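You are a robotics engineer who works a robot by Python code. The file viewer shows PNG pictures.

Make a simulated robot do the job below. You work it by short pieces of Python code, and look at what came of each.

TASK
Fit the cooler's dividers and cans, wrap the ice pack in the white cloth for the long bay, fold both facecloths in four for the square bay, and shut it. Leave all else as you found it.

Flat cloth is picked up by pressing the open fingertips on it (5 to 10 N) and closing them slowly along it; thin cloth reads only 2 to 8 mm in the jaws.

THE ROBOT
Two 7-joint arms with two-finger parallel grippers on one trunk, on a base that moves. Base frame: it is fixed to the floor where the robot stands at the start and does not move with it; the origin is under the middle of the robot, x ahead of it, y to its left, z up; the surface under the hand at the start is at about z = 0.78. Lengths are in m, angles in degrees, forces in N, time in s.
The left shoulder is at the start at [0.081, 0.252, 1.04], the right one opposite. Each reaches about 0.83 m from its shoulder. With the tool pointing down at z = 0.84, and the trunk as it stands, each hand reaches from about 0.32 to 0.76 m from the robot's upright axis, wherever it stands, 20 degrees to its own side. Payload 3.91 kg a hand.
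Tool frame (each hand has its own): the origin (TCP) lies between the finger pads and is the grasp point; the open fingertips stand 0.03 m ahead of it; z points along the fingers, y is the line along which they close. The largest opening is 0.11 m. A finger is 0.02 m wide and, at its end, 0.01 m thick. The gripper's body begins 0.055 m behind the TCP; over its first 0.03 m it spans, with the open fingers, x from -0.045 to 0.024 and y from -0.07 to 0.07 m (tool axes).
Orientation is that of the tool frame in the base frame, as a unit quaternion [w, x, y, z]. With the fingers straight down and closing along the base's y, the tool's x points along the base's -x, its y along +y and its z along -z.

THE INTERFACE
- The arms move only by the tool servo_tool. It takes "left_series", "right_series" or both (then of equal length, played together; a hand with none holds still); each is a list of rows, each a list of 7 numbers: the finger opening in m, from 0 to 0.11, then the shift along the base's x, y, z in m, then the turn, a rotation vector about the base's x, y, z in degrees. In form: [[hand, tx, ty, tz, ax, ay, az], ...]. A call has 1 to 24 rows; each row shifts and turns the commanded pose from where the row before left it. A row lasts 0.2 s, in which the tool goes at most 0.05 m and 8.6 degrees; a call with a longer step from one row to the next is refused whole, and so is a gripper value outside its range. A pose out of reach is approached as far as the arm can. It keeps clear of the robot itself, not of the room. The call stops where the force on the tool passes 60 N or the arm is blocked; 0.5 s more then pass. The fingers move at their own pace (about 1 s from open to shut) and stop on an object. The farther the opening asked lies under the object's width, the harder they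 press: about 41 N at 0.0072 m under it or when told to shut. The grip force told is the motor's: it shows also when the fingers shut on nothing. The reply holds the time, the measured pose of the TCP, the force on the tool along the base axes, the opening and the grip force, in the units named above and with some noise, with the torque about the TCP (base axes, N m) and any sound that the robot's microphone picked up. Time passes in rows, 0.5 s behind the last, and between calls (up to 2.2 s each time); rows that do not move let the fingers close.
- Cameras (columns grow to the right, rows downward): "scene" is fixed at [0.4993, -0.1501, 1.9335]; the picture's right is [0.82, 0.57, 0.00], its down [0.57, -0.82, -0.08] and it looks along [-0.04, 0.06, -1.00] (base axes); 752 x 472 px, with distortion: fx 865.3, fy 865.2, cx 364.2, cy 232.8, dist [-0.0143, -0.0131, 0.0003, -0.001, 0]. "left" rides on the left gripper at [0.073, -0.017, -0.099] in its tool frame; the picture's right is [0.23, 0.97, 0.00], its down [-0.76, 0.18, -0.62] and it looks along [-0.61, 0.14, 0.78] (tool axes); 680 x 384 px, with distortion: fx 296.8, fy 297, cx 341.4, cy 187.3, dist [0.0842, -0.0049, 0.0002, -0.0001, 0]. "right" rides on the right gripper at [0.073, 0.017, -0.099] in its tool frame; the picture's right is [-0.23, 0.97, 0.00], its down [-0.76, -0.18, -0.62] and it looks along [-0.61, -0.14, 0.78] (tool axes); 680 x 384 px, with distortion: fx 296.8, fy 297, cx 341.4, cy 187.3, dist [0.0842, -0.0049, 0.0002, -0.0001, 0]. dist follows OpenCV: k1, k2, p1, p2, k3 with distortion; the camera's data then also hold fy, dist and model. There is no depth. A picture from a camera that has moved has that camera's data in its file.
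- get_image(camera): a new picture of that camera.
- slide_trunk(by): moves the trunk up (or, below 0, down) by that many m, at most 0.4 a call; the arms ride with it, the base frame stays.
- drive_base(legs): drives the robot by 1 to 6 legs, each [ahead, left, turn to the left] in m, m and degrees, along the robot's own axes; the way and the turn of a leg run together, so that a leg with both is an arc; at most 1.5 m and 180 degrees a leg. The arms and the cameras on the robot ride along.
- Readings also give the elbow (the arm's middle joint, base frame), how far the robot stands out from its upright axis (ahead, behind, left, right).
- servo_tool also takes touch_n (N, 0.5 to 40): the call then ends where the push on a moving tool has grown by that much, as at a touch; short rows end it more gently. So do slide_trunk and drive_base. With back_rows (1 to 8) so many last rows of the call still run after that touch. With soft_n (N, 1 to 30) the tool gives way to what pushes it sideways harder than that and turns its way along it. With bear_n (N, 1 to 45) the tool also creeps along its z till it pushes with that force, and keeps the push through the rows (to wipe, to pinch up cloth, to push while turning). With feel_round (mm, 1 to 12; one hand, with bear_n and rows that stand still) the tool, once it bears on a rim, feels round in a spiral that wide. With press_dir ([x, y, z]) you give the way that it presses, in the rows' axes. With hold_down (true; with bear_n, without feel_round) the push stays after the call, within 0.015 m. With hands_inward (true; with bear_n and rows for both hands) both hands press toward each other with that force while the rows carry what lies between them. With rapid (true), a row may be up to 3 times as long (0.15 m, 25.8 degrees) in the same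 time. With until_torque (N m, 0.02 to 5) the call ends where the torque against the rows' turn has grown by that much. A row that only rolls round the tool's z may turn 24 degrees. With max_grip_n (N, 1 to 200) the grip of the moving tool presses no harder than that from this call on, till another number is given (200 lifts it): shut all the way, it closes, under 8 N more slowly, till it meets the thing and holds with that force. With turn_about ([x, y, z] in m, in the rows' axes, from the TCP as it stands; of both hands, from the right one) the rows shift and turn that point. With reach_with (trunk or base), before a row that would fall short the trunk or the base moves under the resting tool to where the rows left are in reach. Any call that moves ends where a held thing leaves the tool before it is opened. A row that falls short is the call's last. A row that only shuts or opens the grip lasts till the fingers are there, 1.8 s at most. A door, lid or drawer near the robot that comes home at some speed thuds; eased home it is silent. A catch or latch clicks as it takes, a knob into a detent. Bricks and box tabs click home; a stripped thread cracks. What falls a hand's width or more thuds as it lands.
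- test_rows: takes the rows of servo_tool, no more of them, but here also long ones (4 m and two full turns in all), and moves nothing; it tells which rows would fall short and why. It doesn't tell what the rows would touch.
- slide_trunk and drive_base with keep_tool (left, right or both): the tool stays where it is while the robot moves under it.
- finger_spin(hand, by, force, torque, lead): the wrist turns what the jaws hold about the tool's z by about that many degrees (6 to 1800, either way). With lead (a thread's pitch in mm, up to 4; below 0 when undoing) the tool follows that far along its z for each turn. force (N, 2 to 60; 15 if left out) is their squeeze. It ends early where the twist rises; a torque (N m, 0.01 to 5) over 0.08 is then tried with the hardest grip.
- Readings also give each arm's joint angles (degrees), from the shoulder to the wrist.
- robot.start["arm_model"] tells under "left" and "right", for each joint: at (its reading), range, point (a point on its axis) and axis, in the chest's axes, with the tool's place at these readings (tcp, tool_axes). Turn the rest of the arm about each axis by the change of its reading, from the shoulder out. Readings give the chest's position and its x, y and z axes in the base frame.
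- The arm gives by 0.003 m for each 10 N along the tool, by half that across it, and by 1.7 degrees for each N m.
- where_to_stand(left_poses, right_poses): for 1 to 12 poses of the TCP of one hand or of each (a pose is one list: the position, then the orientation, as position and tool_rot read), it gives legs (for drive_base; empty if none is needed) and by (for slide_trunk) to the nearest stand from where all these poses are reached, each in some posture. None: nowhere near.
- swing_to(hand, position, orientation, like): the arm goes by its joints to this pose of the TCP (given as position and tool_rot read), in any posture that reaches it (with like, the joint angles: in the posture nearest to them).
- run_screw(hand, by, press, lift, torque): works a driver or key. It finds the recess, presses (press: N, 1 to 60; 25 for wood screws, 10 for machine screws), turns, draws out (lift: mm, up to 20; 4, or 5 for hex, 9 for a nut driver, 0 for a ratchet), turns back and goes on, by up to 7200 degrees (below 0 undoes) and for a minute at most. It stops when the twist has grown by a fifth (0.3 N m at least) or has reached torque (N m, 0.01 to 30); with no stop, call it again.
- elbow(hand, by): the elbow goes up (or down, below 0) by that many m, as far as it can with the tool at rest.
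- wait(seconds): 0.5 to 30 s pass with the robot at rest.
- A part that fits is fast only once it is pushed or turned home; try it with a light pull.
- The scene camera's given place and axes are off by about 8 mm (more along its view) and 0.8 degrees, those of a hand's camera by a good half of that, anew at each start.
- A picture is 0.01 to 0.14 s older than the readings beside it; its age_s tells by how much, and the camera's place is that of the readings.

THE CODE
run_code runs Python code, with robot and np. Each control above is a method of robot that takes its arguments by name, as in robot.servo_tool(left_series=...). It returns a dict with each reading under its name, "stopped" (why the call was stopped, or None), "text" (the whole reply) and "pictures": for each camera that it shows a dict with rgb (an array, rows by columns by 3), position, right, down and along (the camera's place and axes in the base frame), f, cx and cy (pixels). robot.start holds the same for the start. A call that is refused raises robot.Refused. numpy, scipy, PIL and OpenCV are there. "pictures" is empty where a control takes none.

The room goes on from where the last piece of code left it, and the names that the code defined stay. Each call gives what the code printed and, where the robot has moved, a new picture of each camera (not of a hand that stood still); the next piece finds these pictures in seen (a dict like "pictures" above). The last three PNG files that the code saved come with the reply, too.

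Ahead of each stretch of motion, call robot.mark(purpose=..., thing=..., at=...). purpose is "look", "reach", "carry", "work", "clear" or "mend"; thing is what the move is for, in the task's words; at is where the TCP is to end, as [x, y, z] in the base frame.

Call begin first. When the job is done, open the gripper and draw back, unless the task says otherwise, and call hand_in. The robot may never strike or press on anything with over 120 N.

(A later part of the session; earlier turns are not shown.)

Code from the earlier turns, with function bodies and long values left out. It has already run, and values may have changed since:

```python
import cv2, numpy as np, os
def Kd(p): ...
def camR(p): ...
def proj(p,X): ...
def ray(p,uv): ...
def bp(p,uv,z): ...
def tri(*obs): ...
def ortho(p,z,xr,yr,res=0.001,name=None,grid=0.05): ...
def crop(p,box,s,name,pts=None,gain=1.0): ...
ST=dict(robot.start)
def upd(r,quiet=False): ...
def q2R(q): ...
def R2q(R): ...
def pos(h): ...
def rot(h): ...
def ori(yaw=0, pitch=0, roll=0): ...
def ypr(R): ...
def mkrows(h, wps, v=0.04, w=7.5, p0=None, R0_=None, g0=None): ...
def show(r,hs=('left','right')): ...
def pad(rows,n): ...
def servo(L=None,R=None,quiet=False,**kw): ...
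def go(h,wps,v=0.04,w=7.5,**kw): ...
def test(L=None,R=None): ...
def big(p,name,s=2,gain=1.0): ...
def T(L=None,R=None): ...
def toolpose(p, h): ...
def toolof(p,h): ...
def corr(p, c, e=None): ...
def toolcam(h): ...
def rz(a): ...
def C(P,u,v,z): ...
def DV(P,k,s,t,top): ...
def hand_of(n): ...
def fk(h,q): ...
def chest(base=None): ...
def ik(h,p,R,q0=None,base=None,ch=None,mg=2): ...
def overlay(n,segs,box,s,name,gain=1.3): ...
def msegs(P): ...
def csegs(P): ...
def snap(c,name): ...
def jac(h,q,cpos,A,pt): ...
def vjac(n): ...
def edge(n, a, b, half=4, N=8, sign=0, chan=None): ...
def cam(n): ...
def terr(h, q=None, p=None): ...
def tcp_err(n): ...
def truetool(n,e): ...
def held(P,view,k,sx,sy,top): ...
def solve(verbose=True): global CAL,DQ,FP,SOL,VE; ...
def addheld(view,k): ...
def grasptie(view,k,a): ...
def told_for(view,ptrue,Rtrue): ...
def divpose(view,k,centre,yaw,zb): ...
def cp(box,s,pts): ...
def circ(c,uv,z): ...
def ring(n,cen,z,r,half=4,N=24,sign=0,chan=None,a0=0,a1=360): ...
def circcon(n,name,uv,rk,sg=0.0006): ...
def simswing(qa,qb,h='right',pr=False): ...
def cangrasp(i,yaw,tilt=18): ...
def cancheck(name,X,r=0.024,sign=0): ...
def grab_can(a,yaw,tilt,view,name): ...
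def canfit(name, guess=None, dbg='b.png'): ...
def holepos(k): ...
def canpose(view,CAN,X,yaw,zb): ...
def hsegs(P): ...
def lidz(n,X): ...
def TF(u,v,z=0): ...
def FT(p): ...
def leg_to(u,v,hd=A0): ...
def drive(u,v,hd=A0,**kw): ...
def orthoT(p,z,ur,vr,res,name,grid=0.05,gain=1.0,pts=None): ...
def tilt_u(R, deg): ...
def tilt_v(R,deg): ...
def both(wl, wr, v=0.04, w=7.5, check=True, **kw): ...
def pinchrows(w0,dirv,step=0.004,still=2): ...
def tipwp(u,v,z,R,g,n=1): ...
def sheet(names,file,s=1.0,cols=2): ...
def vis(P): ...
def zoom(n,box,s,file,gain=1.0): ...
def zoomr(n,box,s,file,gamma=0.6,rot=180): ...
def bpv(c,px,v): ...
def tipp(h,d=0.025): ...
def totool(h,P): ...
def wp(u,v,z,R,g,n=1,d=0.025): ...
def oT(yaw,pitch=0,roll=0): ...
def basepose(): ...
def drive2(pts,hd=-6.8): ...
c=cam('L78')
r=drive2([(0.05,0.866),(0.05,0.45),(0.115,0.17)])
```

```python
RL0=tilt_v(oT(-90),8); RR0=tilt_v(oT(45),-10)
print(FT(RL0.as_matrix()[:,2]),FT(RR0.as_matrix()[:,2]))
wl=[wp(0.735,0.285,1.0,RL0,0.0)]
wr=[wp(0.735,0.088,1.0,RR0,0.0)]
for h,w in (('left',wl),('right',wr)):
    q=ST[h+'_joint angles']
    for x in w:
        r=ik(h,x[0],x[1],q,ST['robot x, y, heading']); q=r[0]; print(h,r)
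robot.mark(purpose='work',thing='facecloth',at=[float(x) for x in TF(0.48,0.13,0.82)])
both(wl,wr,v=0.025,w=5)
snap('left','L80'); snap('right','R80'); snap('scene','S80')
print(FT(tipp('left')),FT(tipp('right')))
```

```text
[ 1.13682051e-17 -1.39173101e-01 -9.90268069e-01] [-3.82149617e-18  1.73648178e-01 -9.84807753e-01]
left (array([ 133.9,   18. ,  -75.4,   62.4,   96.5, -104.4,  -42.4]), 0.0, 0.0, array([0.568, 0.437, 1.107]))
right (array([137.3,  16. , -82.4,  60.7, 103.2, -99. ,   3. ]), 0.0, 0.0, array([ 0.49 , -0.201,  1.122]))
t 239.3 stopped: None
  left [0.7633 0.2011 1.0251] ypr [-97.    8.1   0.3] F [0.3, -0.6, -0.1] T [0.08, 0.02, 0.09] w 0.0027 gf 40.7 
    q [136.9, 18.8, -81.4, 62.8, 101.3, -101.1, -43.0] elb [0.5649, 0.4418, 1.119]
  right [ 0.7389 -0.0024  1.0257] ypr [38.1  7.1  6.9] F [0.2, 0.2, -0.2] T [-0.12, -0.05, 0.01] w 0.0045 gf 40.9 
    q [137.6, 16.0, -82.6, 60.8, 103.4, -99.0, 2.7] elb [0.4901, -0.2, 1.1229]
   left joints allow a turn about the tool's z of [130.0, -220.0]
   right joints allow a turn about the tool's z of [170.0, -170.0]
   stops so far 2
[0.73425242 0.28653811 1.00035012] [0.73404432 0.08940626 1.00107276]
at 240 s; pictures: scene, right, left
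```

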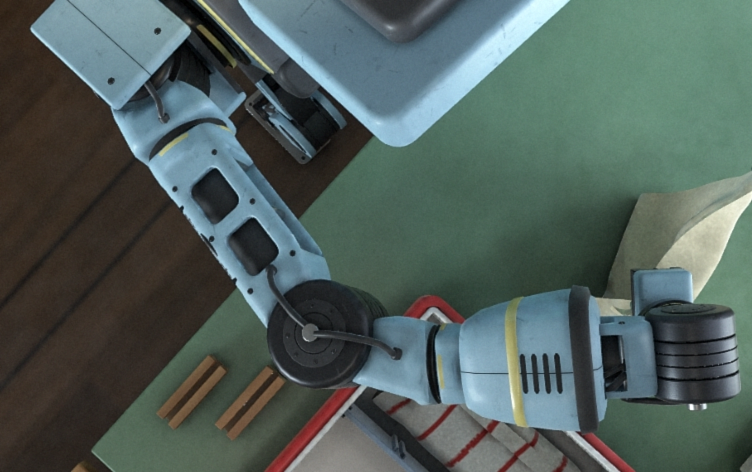

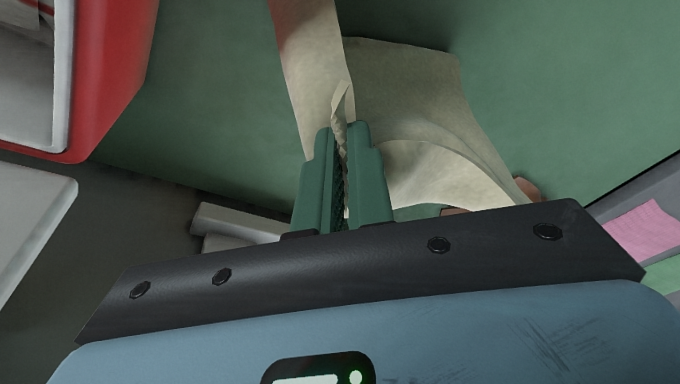

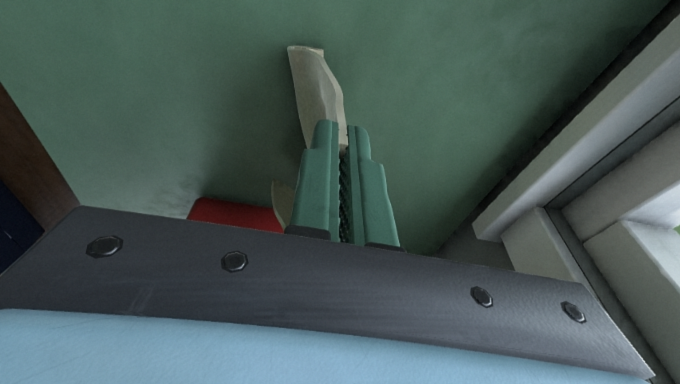

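```python
zoom('S80',(560,140,752,340),7,'/tmp/a.png',1.2)
zoom('R80',(240,0,560,230),5,'/tmp/b.png',1.5)
zoom('L80',(240,20,400,240),6,'/tmp/c.png',1.5)
for n,px in [('S80',(640,195)),('S80',(607,288)),('R80',(457,55)),('R80',(343,36)),('L80',(288,46)),('L80',(323,50)),('L80',(272,182))]:
    print(n,px,FT(bp(cam(n),px,0.785)).round(3))
```

```text
S80 (640, 195) [0.686 0.242 0.785]
S80 (607, 288) [0.734 0.121 0.785]
R80 (457, 55) [0.687 0.249 0.785]
R80 (343, 36) [0.734 0.122 0.785]
L80 (288, 46) [0.685 0.234 0.785]
L80 (323, 50) [0.721 0.24  0.785]
L80 (272, 182) [0.681 0.021 0.785]
at 240 s; pictures: a.png, b.png, c.png
```

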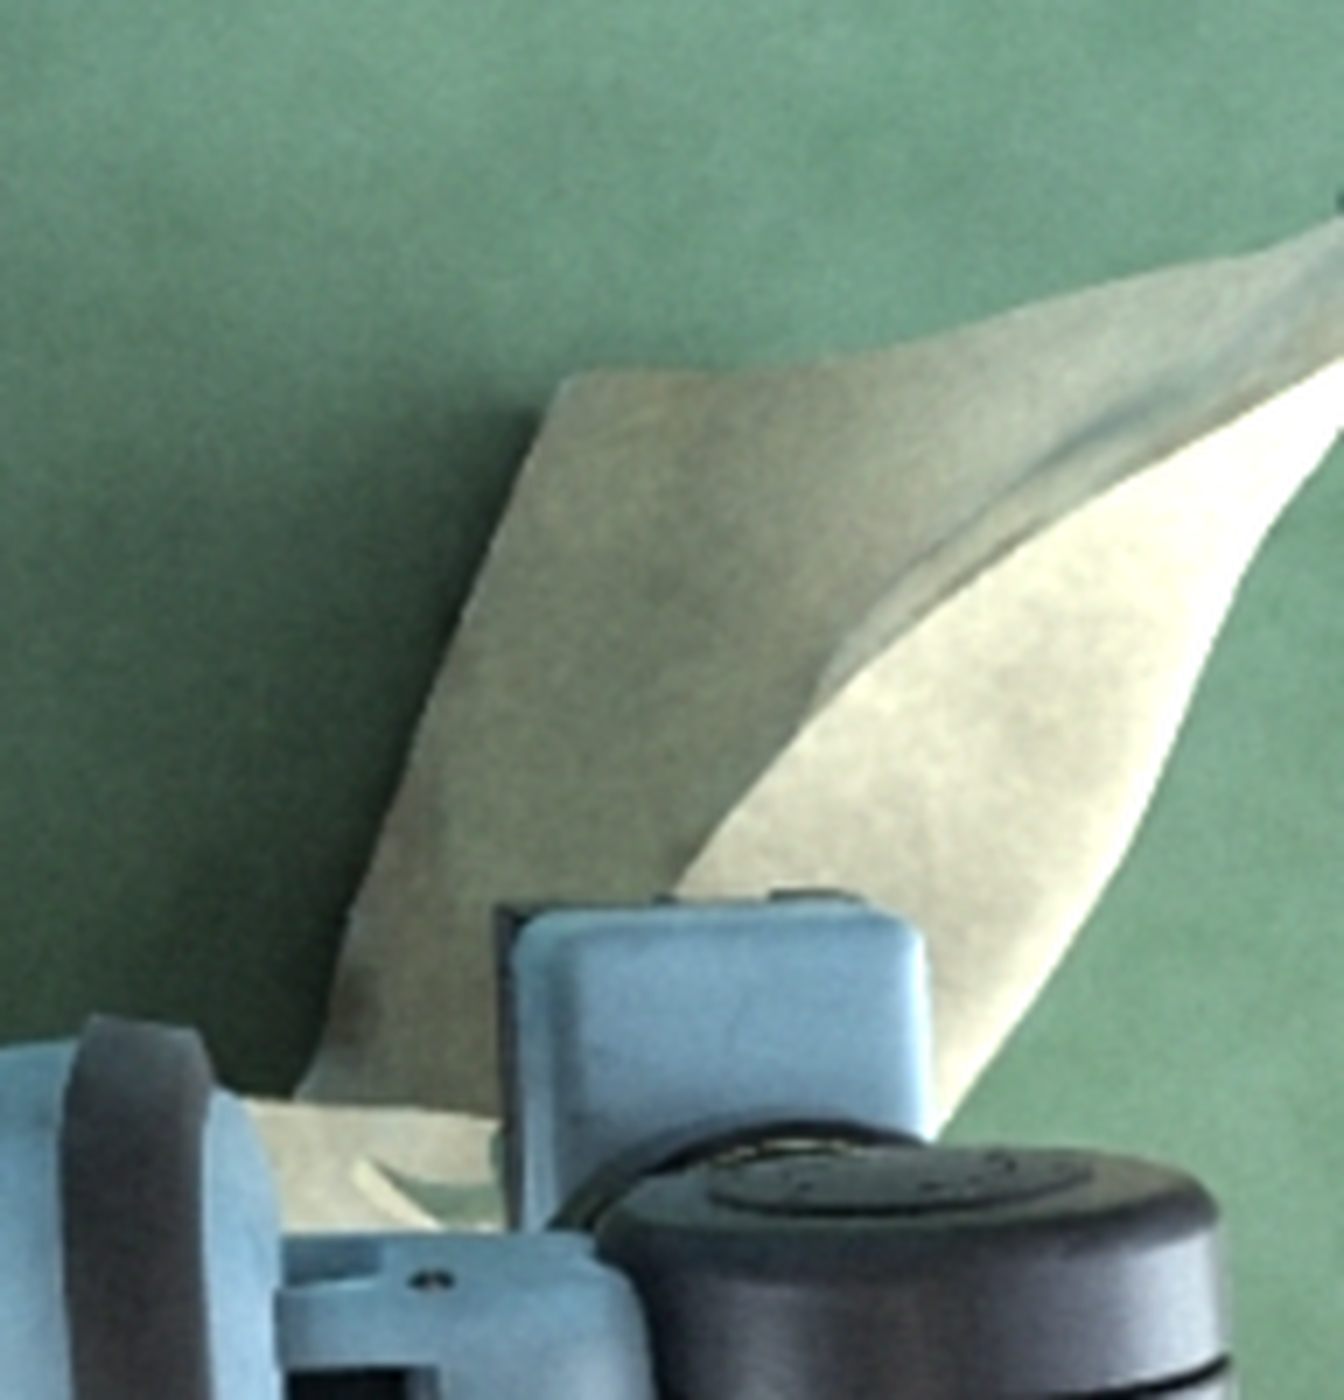

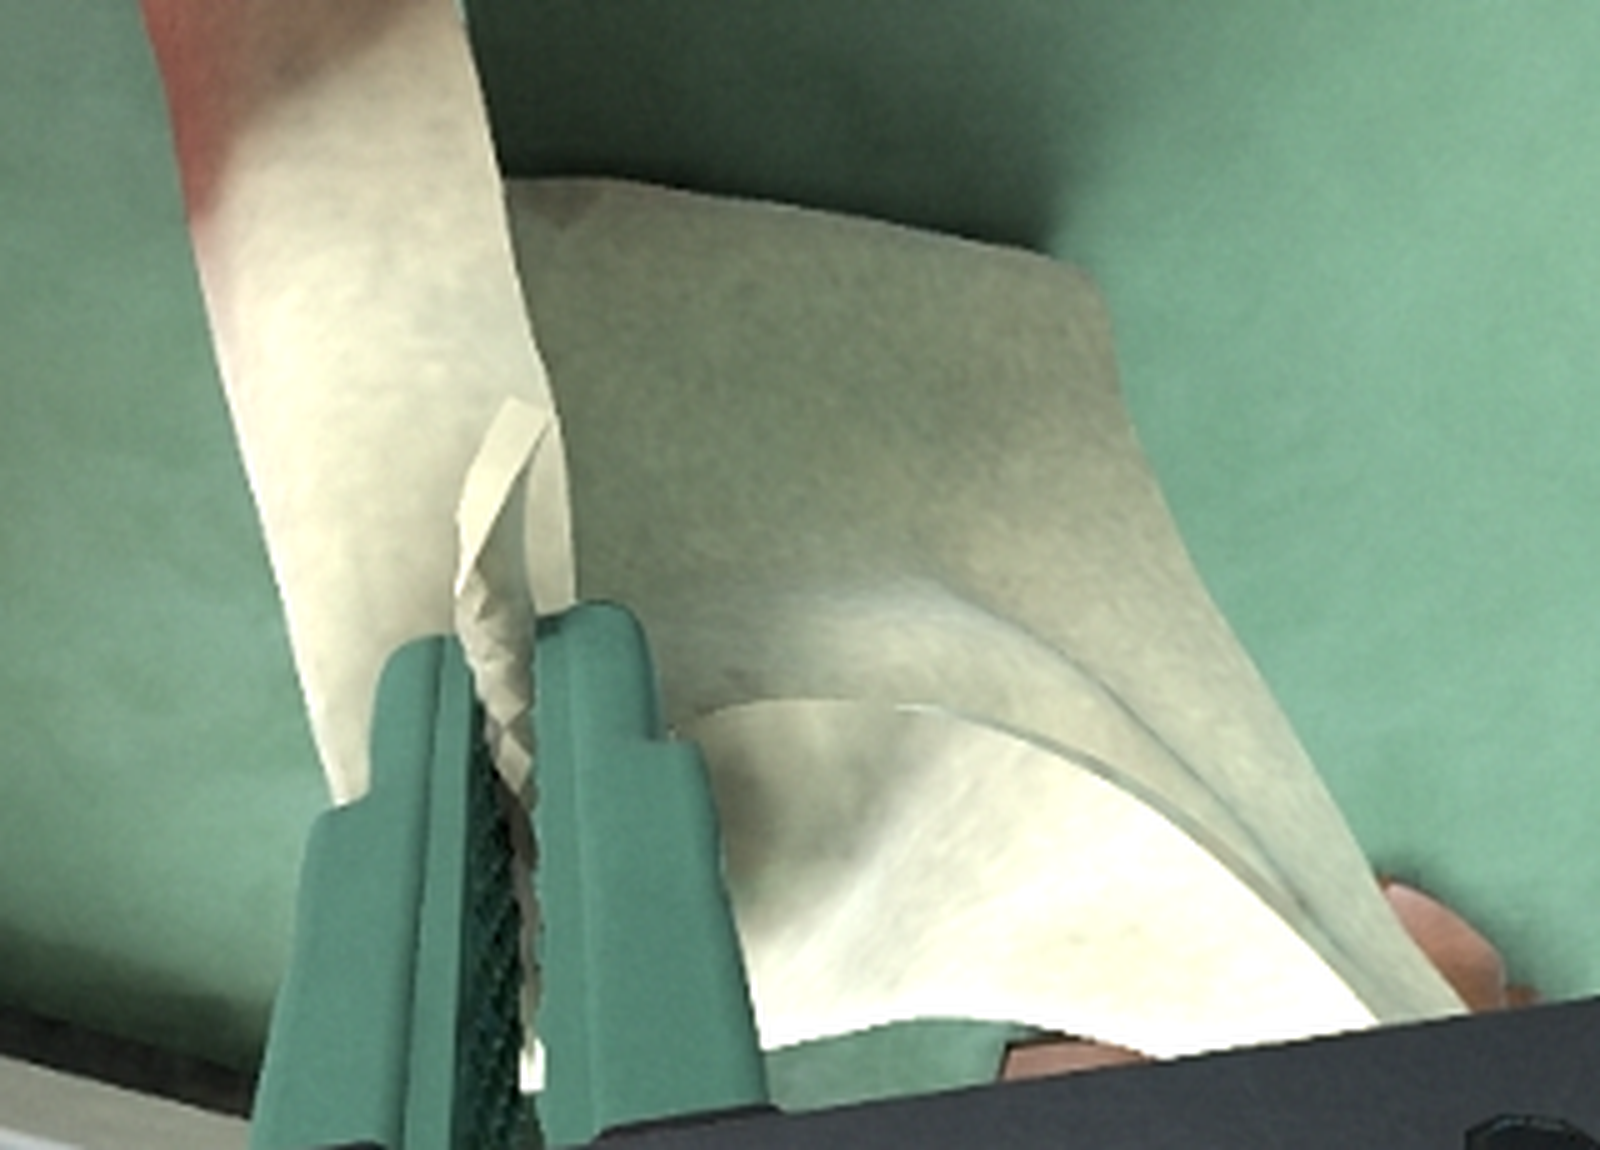

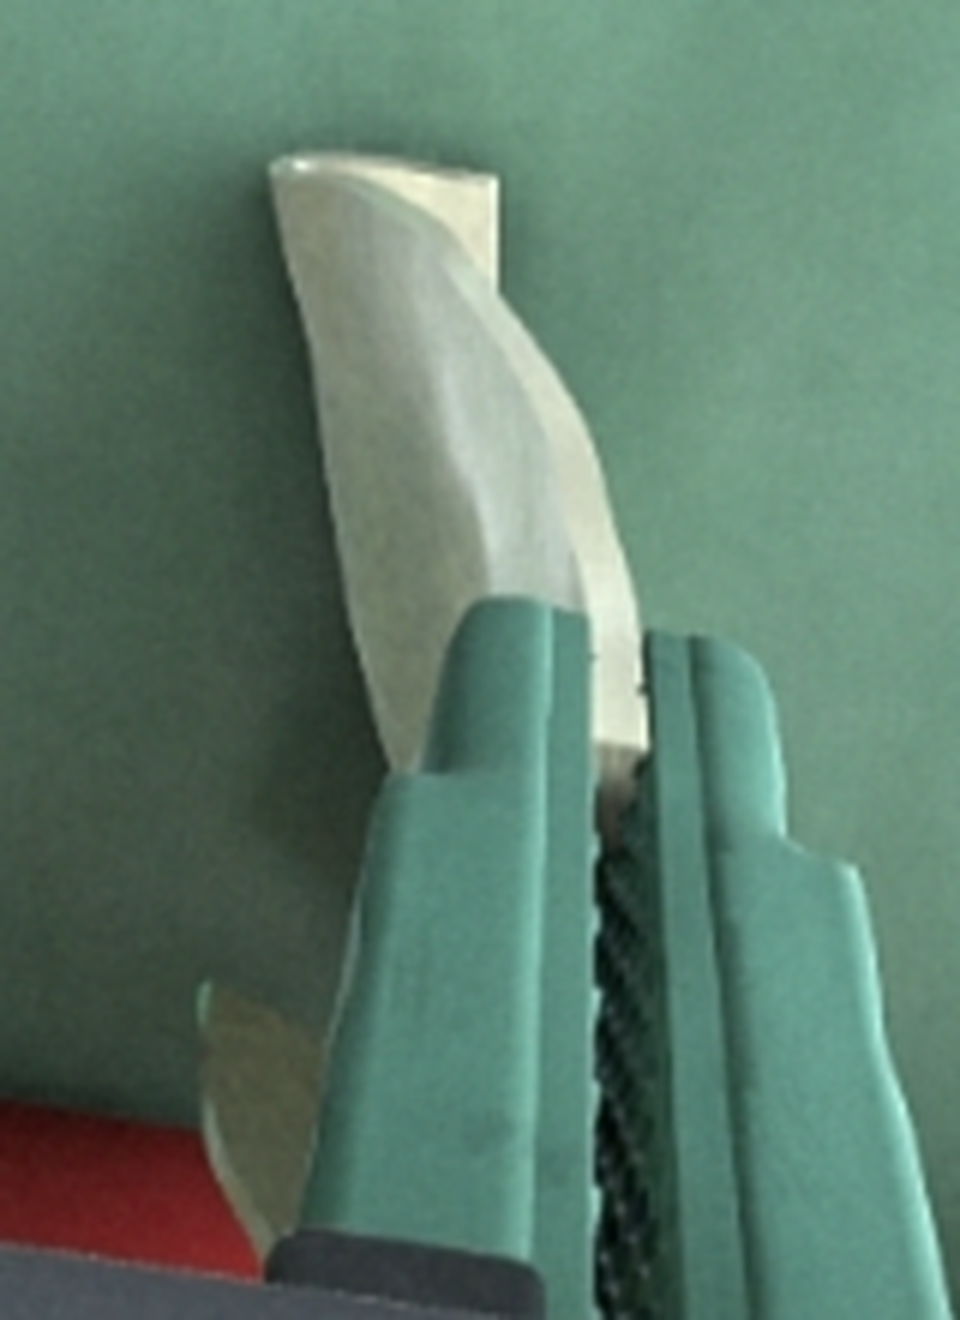

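```python
path=[(0.665,0.03,0.965),(0.585,0.055,0.905)]
wl=[wp(u,0.285+dv,z,RL0,0.0) for u,dv,z in path]
wr=[wp(u,0.087+dv,z,RR0,0.0) for u,dv,z in path]
both(wl,wr,v=0.022,w=5)
snap('left','L81'); snap('right','R81'); snap('scene','S81')
print(FT(tipp('left')),FT(tipp('right')))
zoom('S81',(500,80,752,340),5,'/tmp/a.png',1.2)
```

```text
t 244.4 stopped: None
  left [0.6217 0.272  0.9295] ypr [-96.7   8.1  -0.5] F [0.3, -0.3, -0.1] T [0.03, 0.0, 0.08] w 0.0027 gf 41.0 
    q [127.9, 45.1, -81.7, 112.8, 100.7, -91.9, -20.9] elb [0.5221, 0.5842, 1.0638]
  right [0.5979 0.0674 0.929 ] ypr [37.6  6.9  7.5] F [0.1, 0.3, 0.0] T [-0.15, -0.07, 0.02] w 0.0045 gf 40.7 
    q [130.7, 25.1, -85.6, 104.4, 100.4, -85.5, 35.0] elb [0.4779, -0.2499, 1.0819]
   left joints allow a turn about the tool's z of [150.0, -190.0]
   right joints allow a turn about the tool's z of [140.0, -200.0]
   stops so far 2
[0.58490938 0.34015485 0.90475331] [0.58556946 0.14212994 0.90439252]
at 245 s; pictures: scene, right, left, a.png
```

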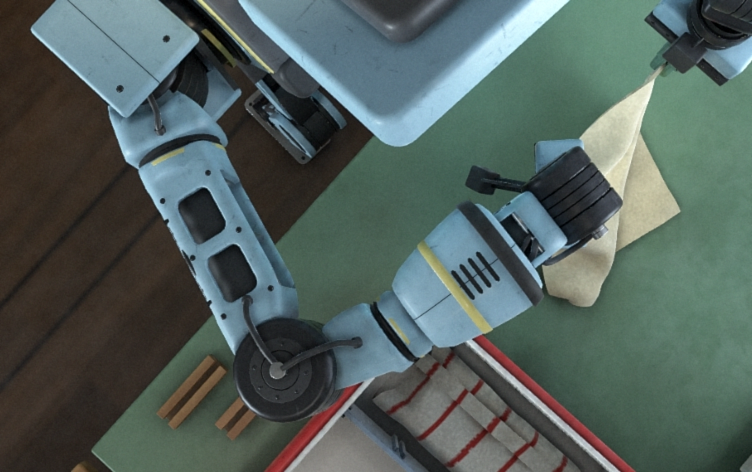

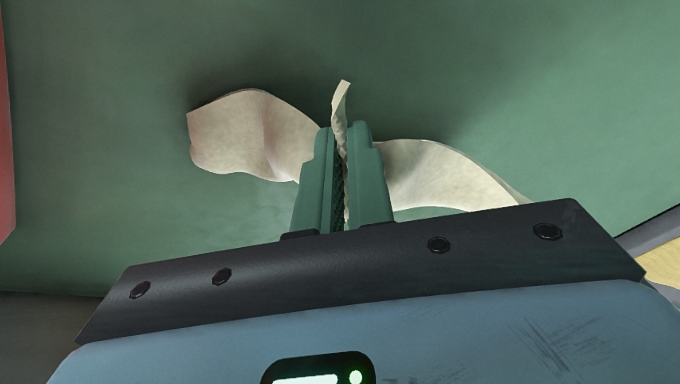

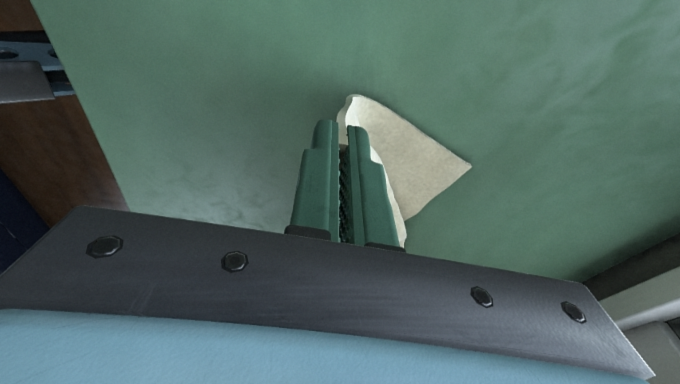

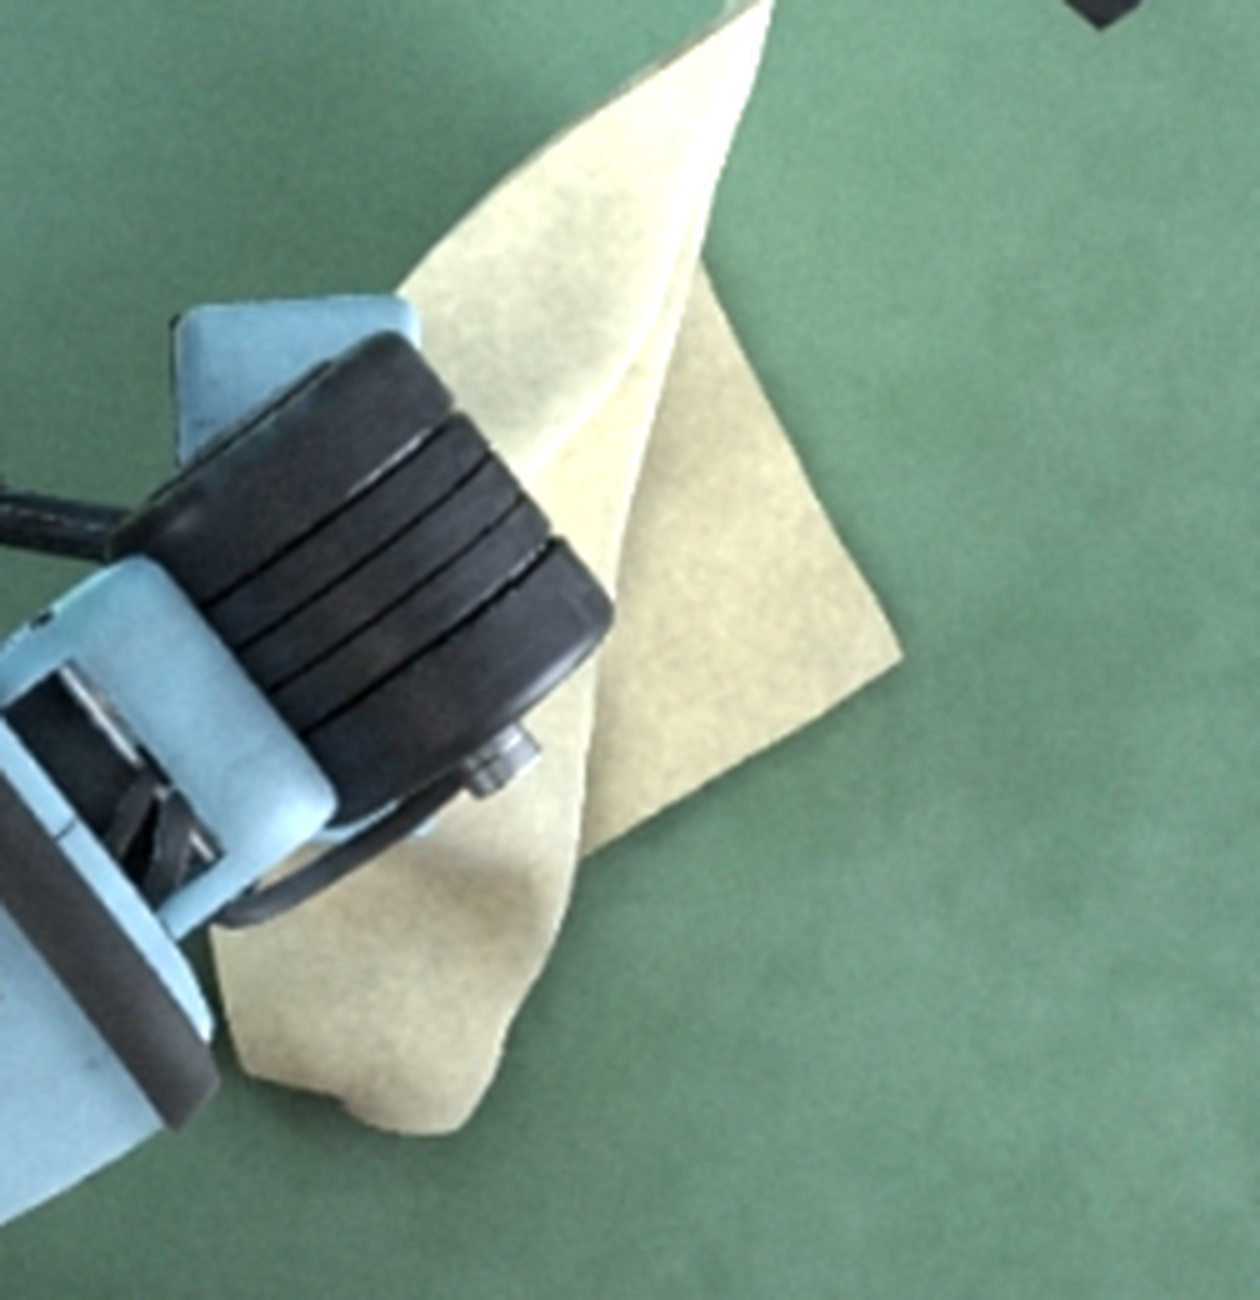

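```python
path=[(0.52,0.06,0.86),(0.465,0.06,0.815)]
wl=[wp(u,0.285+dv,z,RL0,0.0) for u,dv,z in path]
wr=[wp(u,0.087+dv,z,RR0,0.0) for u,dv,z in path]
for h,w in (('left',wl),('right',wr)):
    q=ST[h+'_joint angles']
    for x in w:
        r=ik(h,x[0],x[1],q,ST['robot x, y, heading']); q=r[0]; print(h,r)
both(wl,wr,v=0.022,w=5)
snap('left','L82'); snap('right','R82'); snap('scene','S82')
print(FT(tipp('left')),FT(tipp('right')))
orthoT(cam('S82'),0.785,(0.38,0.82),(0.0,0.45),0.0004,'/tmp/a.png',grid=0.05)
```

```text
left (array([123.7,  51.2, -83.8, 128.6,  95.8, -87. , -12.3]), 0.0, 0.0, array([0.502, 0.612, 1.045]))
left (array([118.5,  54.2, -87.4, 139.9,  87.5, -83.3,  -4.3]), 0.0, 0.0, array([0.49 , 0.625, 1.023]))
right (array([127.5,  26.4, -88.5, 118.8,  94.3, -81.2,  47.5]), 0.0, 0.0, array([ 0.476, -0.257,  1.063]))
right (array([123.3,  26. , -92.5, 129.1,  85.9, -78.4,  58.3]), 0.0, 0.0, array([ 0.478, -0.255,  1.038]))
t 246.7 stopped: None
  left [0.5031 0.2905 0.8398] ypr [-96.6   7.9  -0.1] F [0.6, -0.3, -0.2] T [0.02, 0.03, 0.08] w 0.0027 gf 41.1 
    q [120.1, 54.0, -88.8, 139.8, 88.1, -82.6, -3.9] elb [0.4911, 0.625, 1.026]
  right [0.4781 0.0867 0.8397] ypr [37.8  7.1  6.9] F [0.0, 0.2, 0.1] T [-0.11, -0.07, 0.01] w 0.0045 gf 41.1 
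    q [124.4, 25.9, -93.2, 129.2, 86.3, -77.8, 58.6] elb [0.4789, -0.2541, 1.0419]
   left joints allow a turn about the tool's z of [160.0, -170.0]
   right joints allow a turn about the tool's z of [110.0, -230.0]
   stops so far 2
[0.46512762 0.34459658 0.8150363 ] [0.46454278 0.14699971 0.8150728 ]
at 247 s; pictures: scene, right, left, a.png
```

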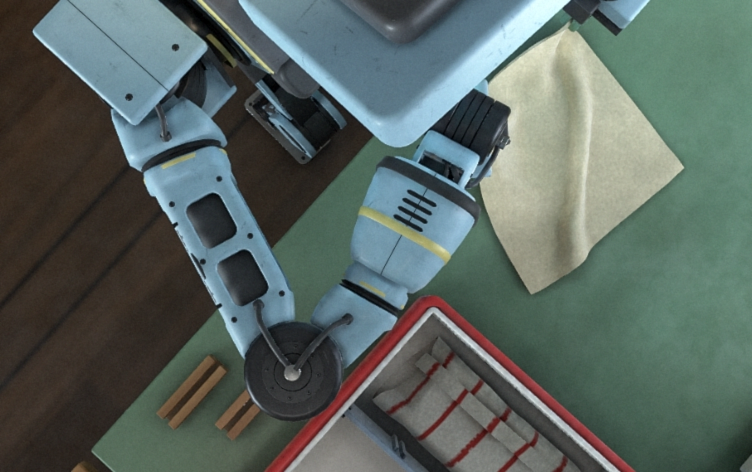

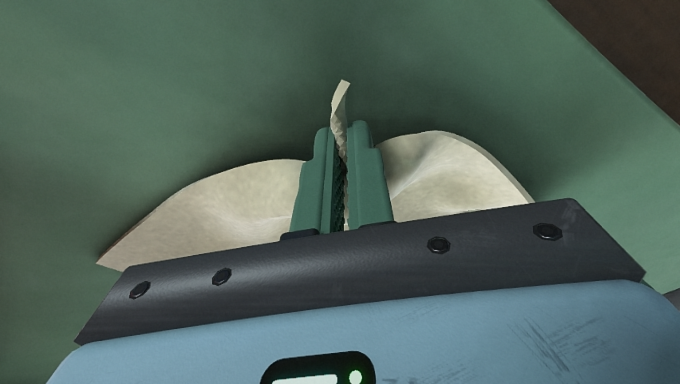

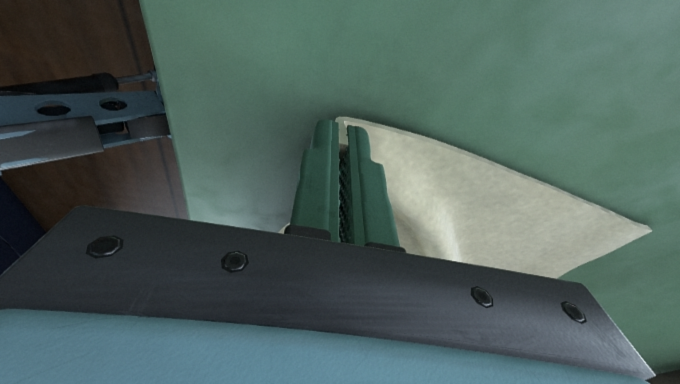

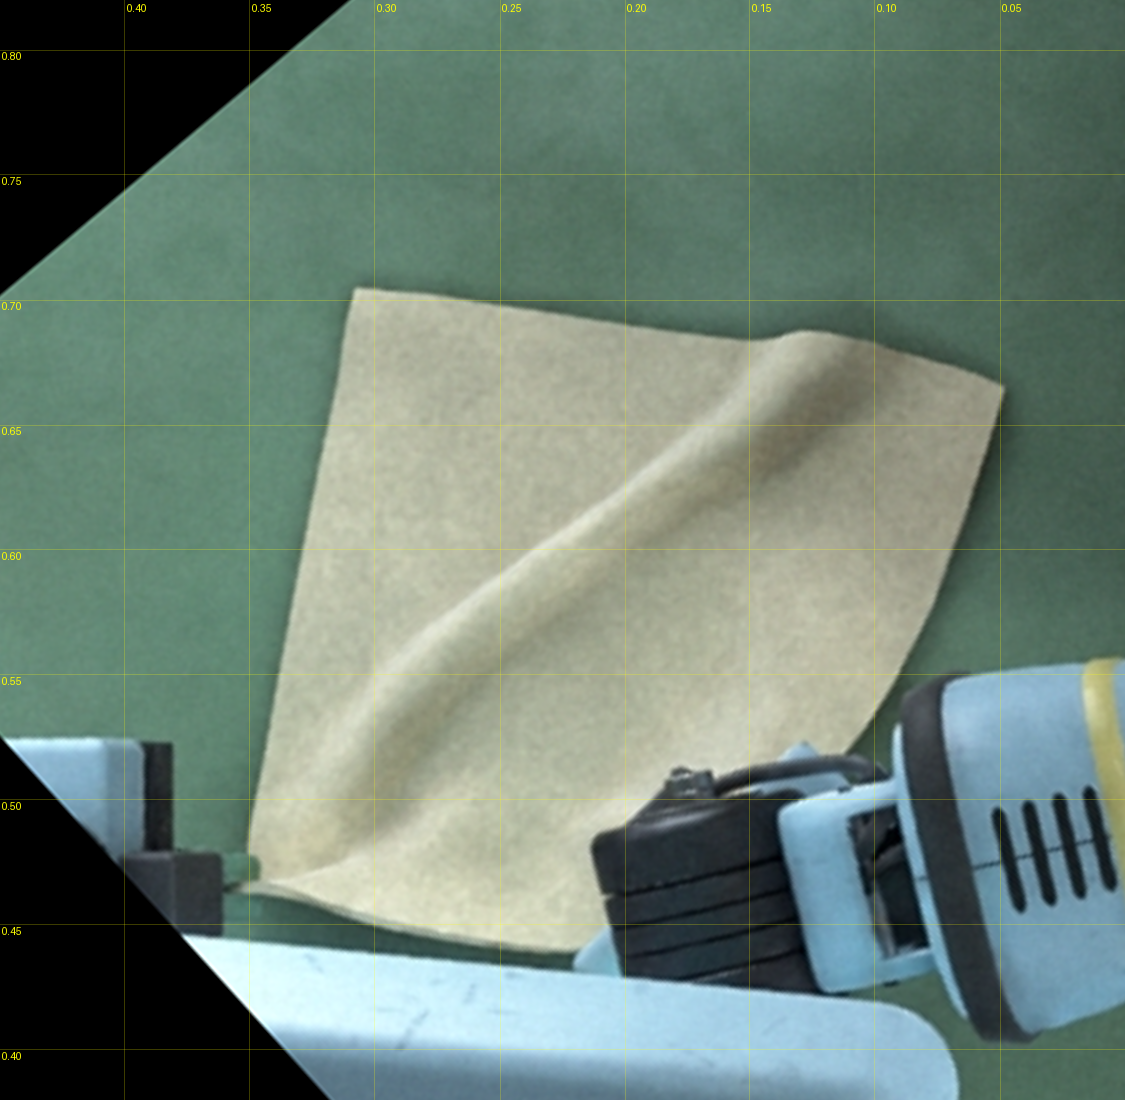

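```python
def RLf(a): return tilt_u(tilt_v(oT(-98),6),a)
def RRf(a): return tilt_u(tilt_v(oT(38),-5),a)
pl=[(0.50,0.337,0.865,3),(0.57,0.323,0.892,12),(0.64,0.31,0.872,24),(0.678,0.302,0.83,30)]
pr=[(0.478,0.118,0.865,3),(0.53,0.097,0.892,12),(0.59,0.083,0.872,24),(0.622,0.077,0.835,30)]
wl=[wp(u,v,z,RLf(a),0.0) for u,v,z,a in pl]; wr=[wp(u,v,z,RRf(a),0.0) for u,v,z,a in pr]
for h,w in (('left',wl),('right',wr)):
    q=ST[h+'_joint angles']
    for x in w:
        r=ik(h,x[0],x[1],q,ST['robot x, y, heading']); q=r[0]; print(h,r)
robot.mark(purpose='work',thing='facecloth',at=[float(x) for x in wr[-1][0]])
both(wl,wr,v=0.022,w=5)
snap('left','L83'); snap('right','R83'); snap('scene','S83')
print(FT(tipp('left')),FT(tipp('right')))
orthoT(cam('S83'),0.79,(0.38,0.82),(0.0,0.45),0.0004,'/tmp/a.png',grid=0.05)
```

```text
left (array([125.6,  48.8, -84.3, 129.7,  99.5, -89.2, -16.4]), 0.0, 0.0, array([0.51 , 0.601, 1.05 ]))
left (array([126.5,  39.3, -83. , 106.1, 108.1, -96.7, -28.3]), 0.0, 0.0, array([0.539, 0.555, 1.057]))
left (array([ 123.4,   26.1,  -84.7,   75.7,  111.5, -105.2,  -43. ]), 0.0, 0.0, array([0.567, 0.483, 1.041]))
left (array([ 120. ,   15.4,  -87.1,   52.6,  110.1, -108.9,  -55.3]), 0.0, 0.0, array([0.576, 0.421, 1.02 ]))
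right (array([130. ,  28.4, -88.7, 125.6,  99.4, -84.9,  59.2]), 0.0, 0.0, array([ 0.47 , -0.267,  1.074]))
right (array([129.1,  30.1, -85.6, 110.1, 109.6, -92. ,  43.7]), 0.0, 0.0, array([ 0.465, -0.275,  1.071]))
right (array([ 124.5,   25.2,  -86.5,   87.2,  114.5, -100.1,   28. ]), 0.0, 0.0, array([ 0.48 , -0.251,  1.046]))
right (array([ 120.6,   20.2,  -88.4,   72. ,  114.4, -103.7,   18.3]), 0.0, 0.0, array([ 0.492, -0.224,  1.023]))
t 250.0 stopped: None
  left [0.7207 0.2186 0.8519] ypr [-101.4    9.4  -28.9] F [-2.2, -5.9, -0.5] T [-0.04, -0.08, 0.03] w 0.0027 gf 40.8 
    q [120.3, 15.4, -88.0, 53.0, 110.5, -108.2, -55.7] elb [0.5758, 0.421, 1.023]
  right [6.386e-01 8.000e-04 8.570e-01] ypr [ 34.  -19.9  23.2] F [2.0, 6.1, 0.4] T [0.03, -0.15, 0.03] w 0.0045 gf 41.3 
    q [121.4, 20.3, -89.9, 72.2, 115.6, -102.3, 18.0] elb [0.4921, -0.224, 1.029]
   left joints allow a turn about the tool's z of [110.0, -240.0]
   right joints allow a turn about the tool's z of [180.0, -190.0]
   stops so far 2
[0.67742726 0.29978981 0.83030305] [0.62164858 0.07874977 0.83539833]
at 250 s; pictures: scene, right, left, a.png
```

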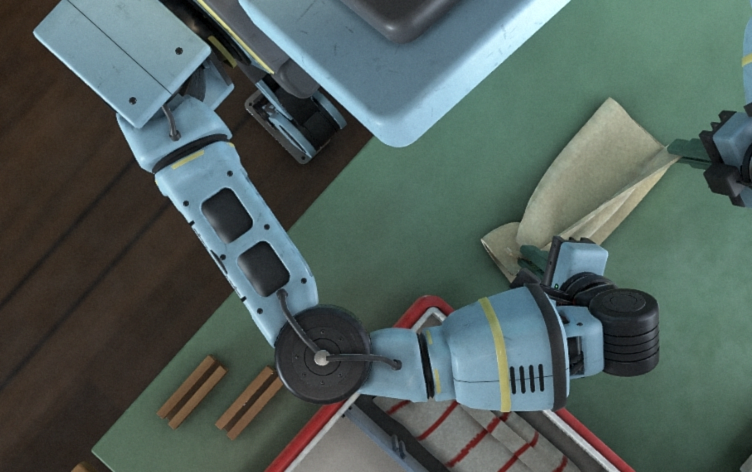

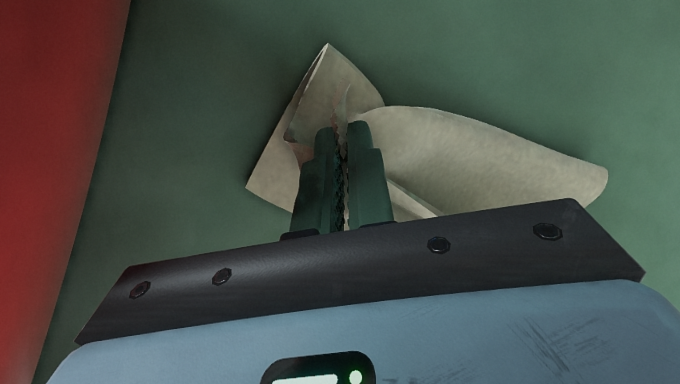

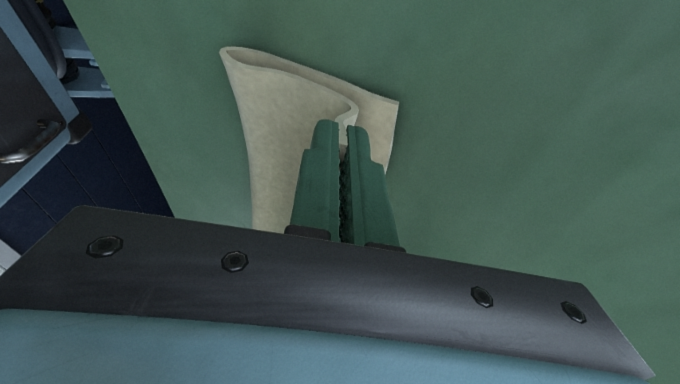

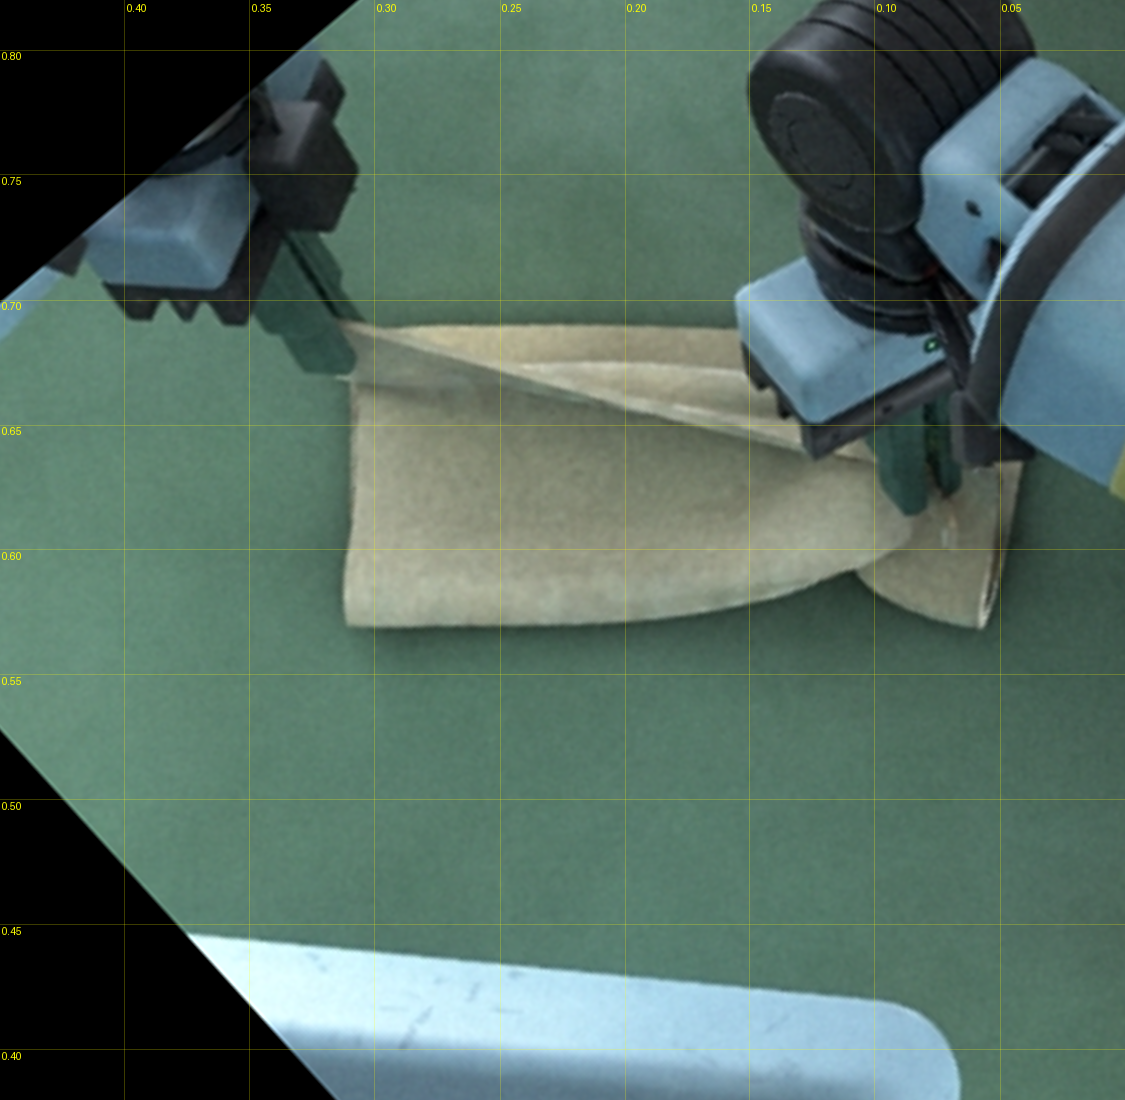

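```python
for n,px in [('R83',(246,187)),('R83',(327,43)),('R83',(607,172)),('L83',(398,102)),('L83',(221,50))]:
    print(n,px,FT(bp(cam(n),px,0.785)).round(3))
zoom('R83',(220,20,480,240),6,'/tmp/a.png',1.6)
zoom('L83',(200,20,440,240),6,'/tmp/b.png',1.5)
print(FT(TF(0,0,0)+terr('left')[:3]),FT(TF(0,0,0)+terr('right')[:3]))
```

```text
R83 (246, 187) [0.667 0.038 0.785]
R83 (327, 43) [0.567 0.06  0.785]
R83 (607, 172) [0.571 0.326 0.785]
L83 (398, 102) [0.688 0.308 0.785]
L83 (221, 50) [0.557 0.299 0.785]
[ 3.70776030e-04  1.83897256e-03 -3.01727510e-05] [ 0.00211058 -0.00301242  0.00164401]
at 250 s; pictures: a.png, b.png
```

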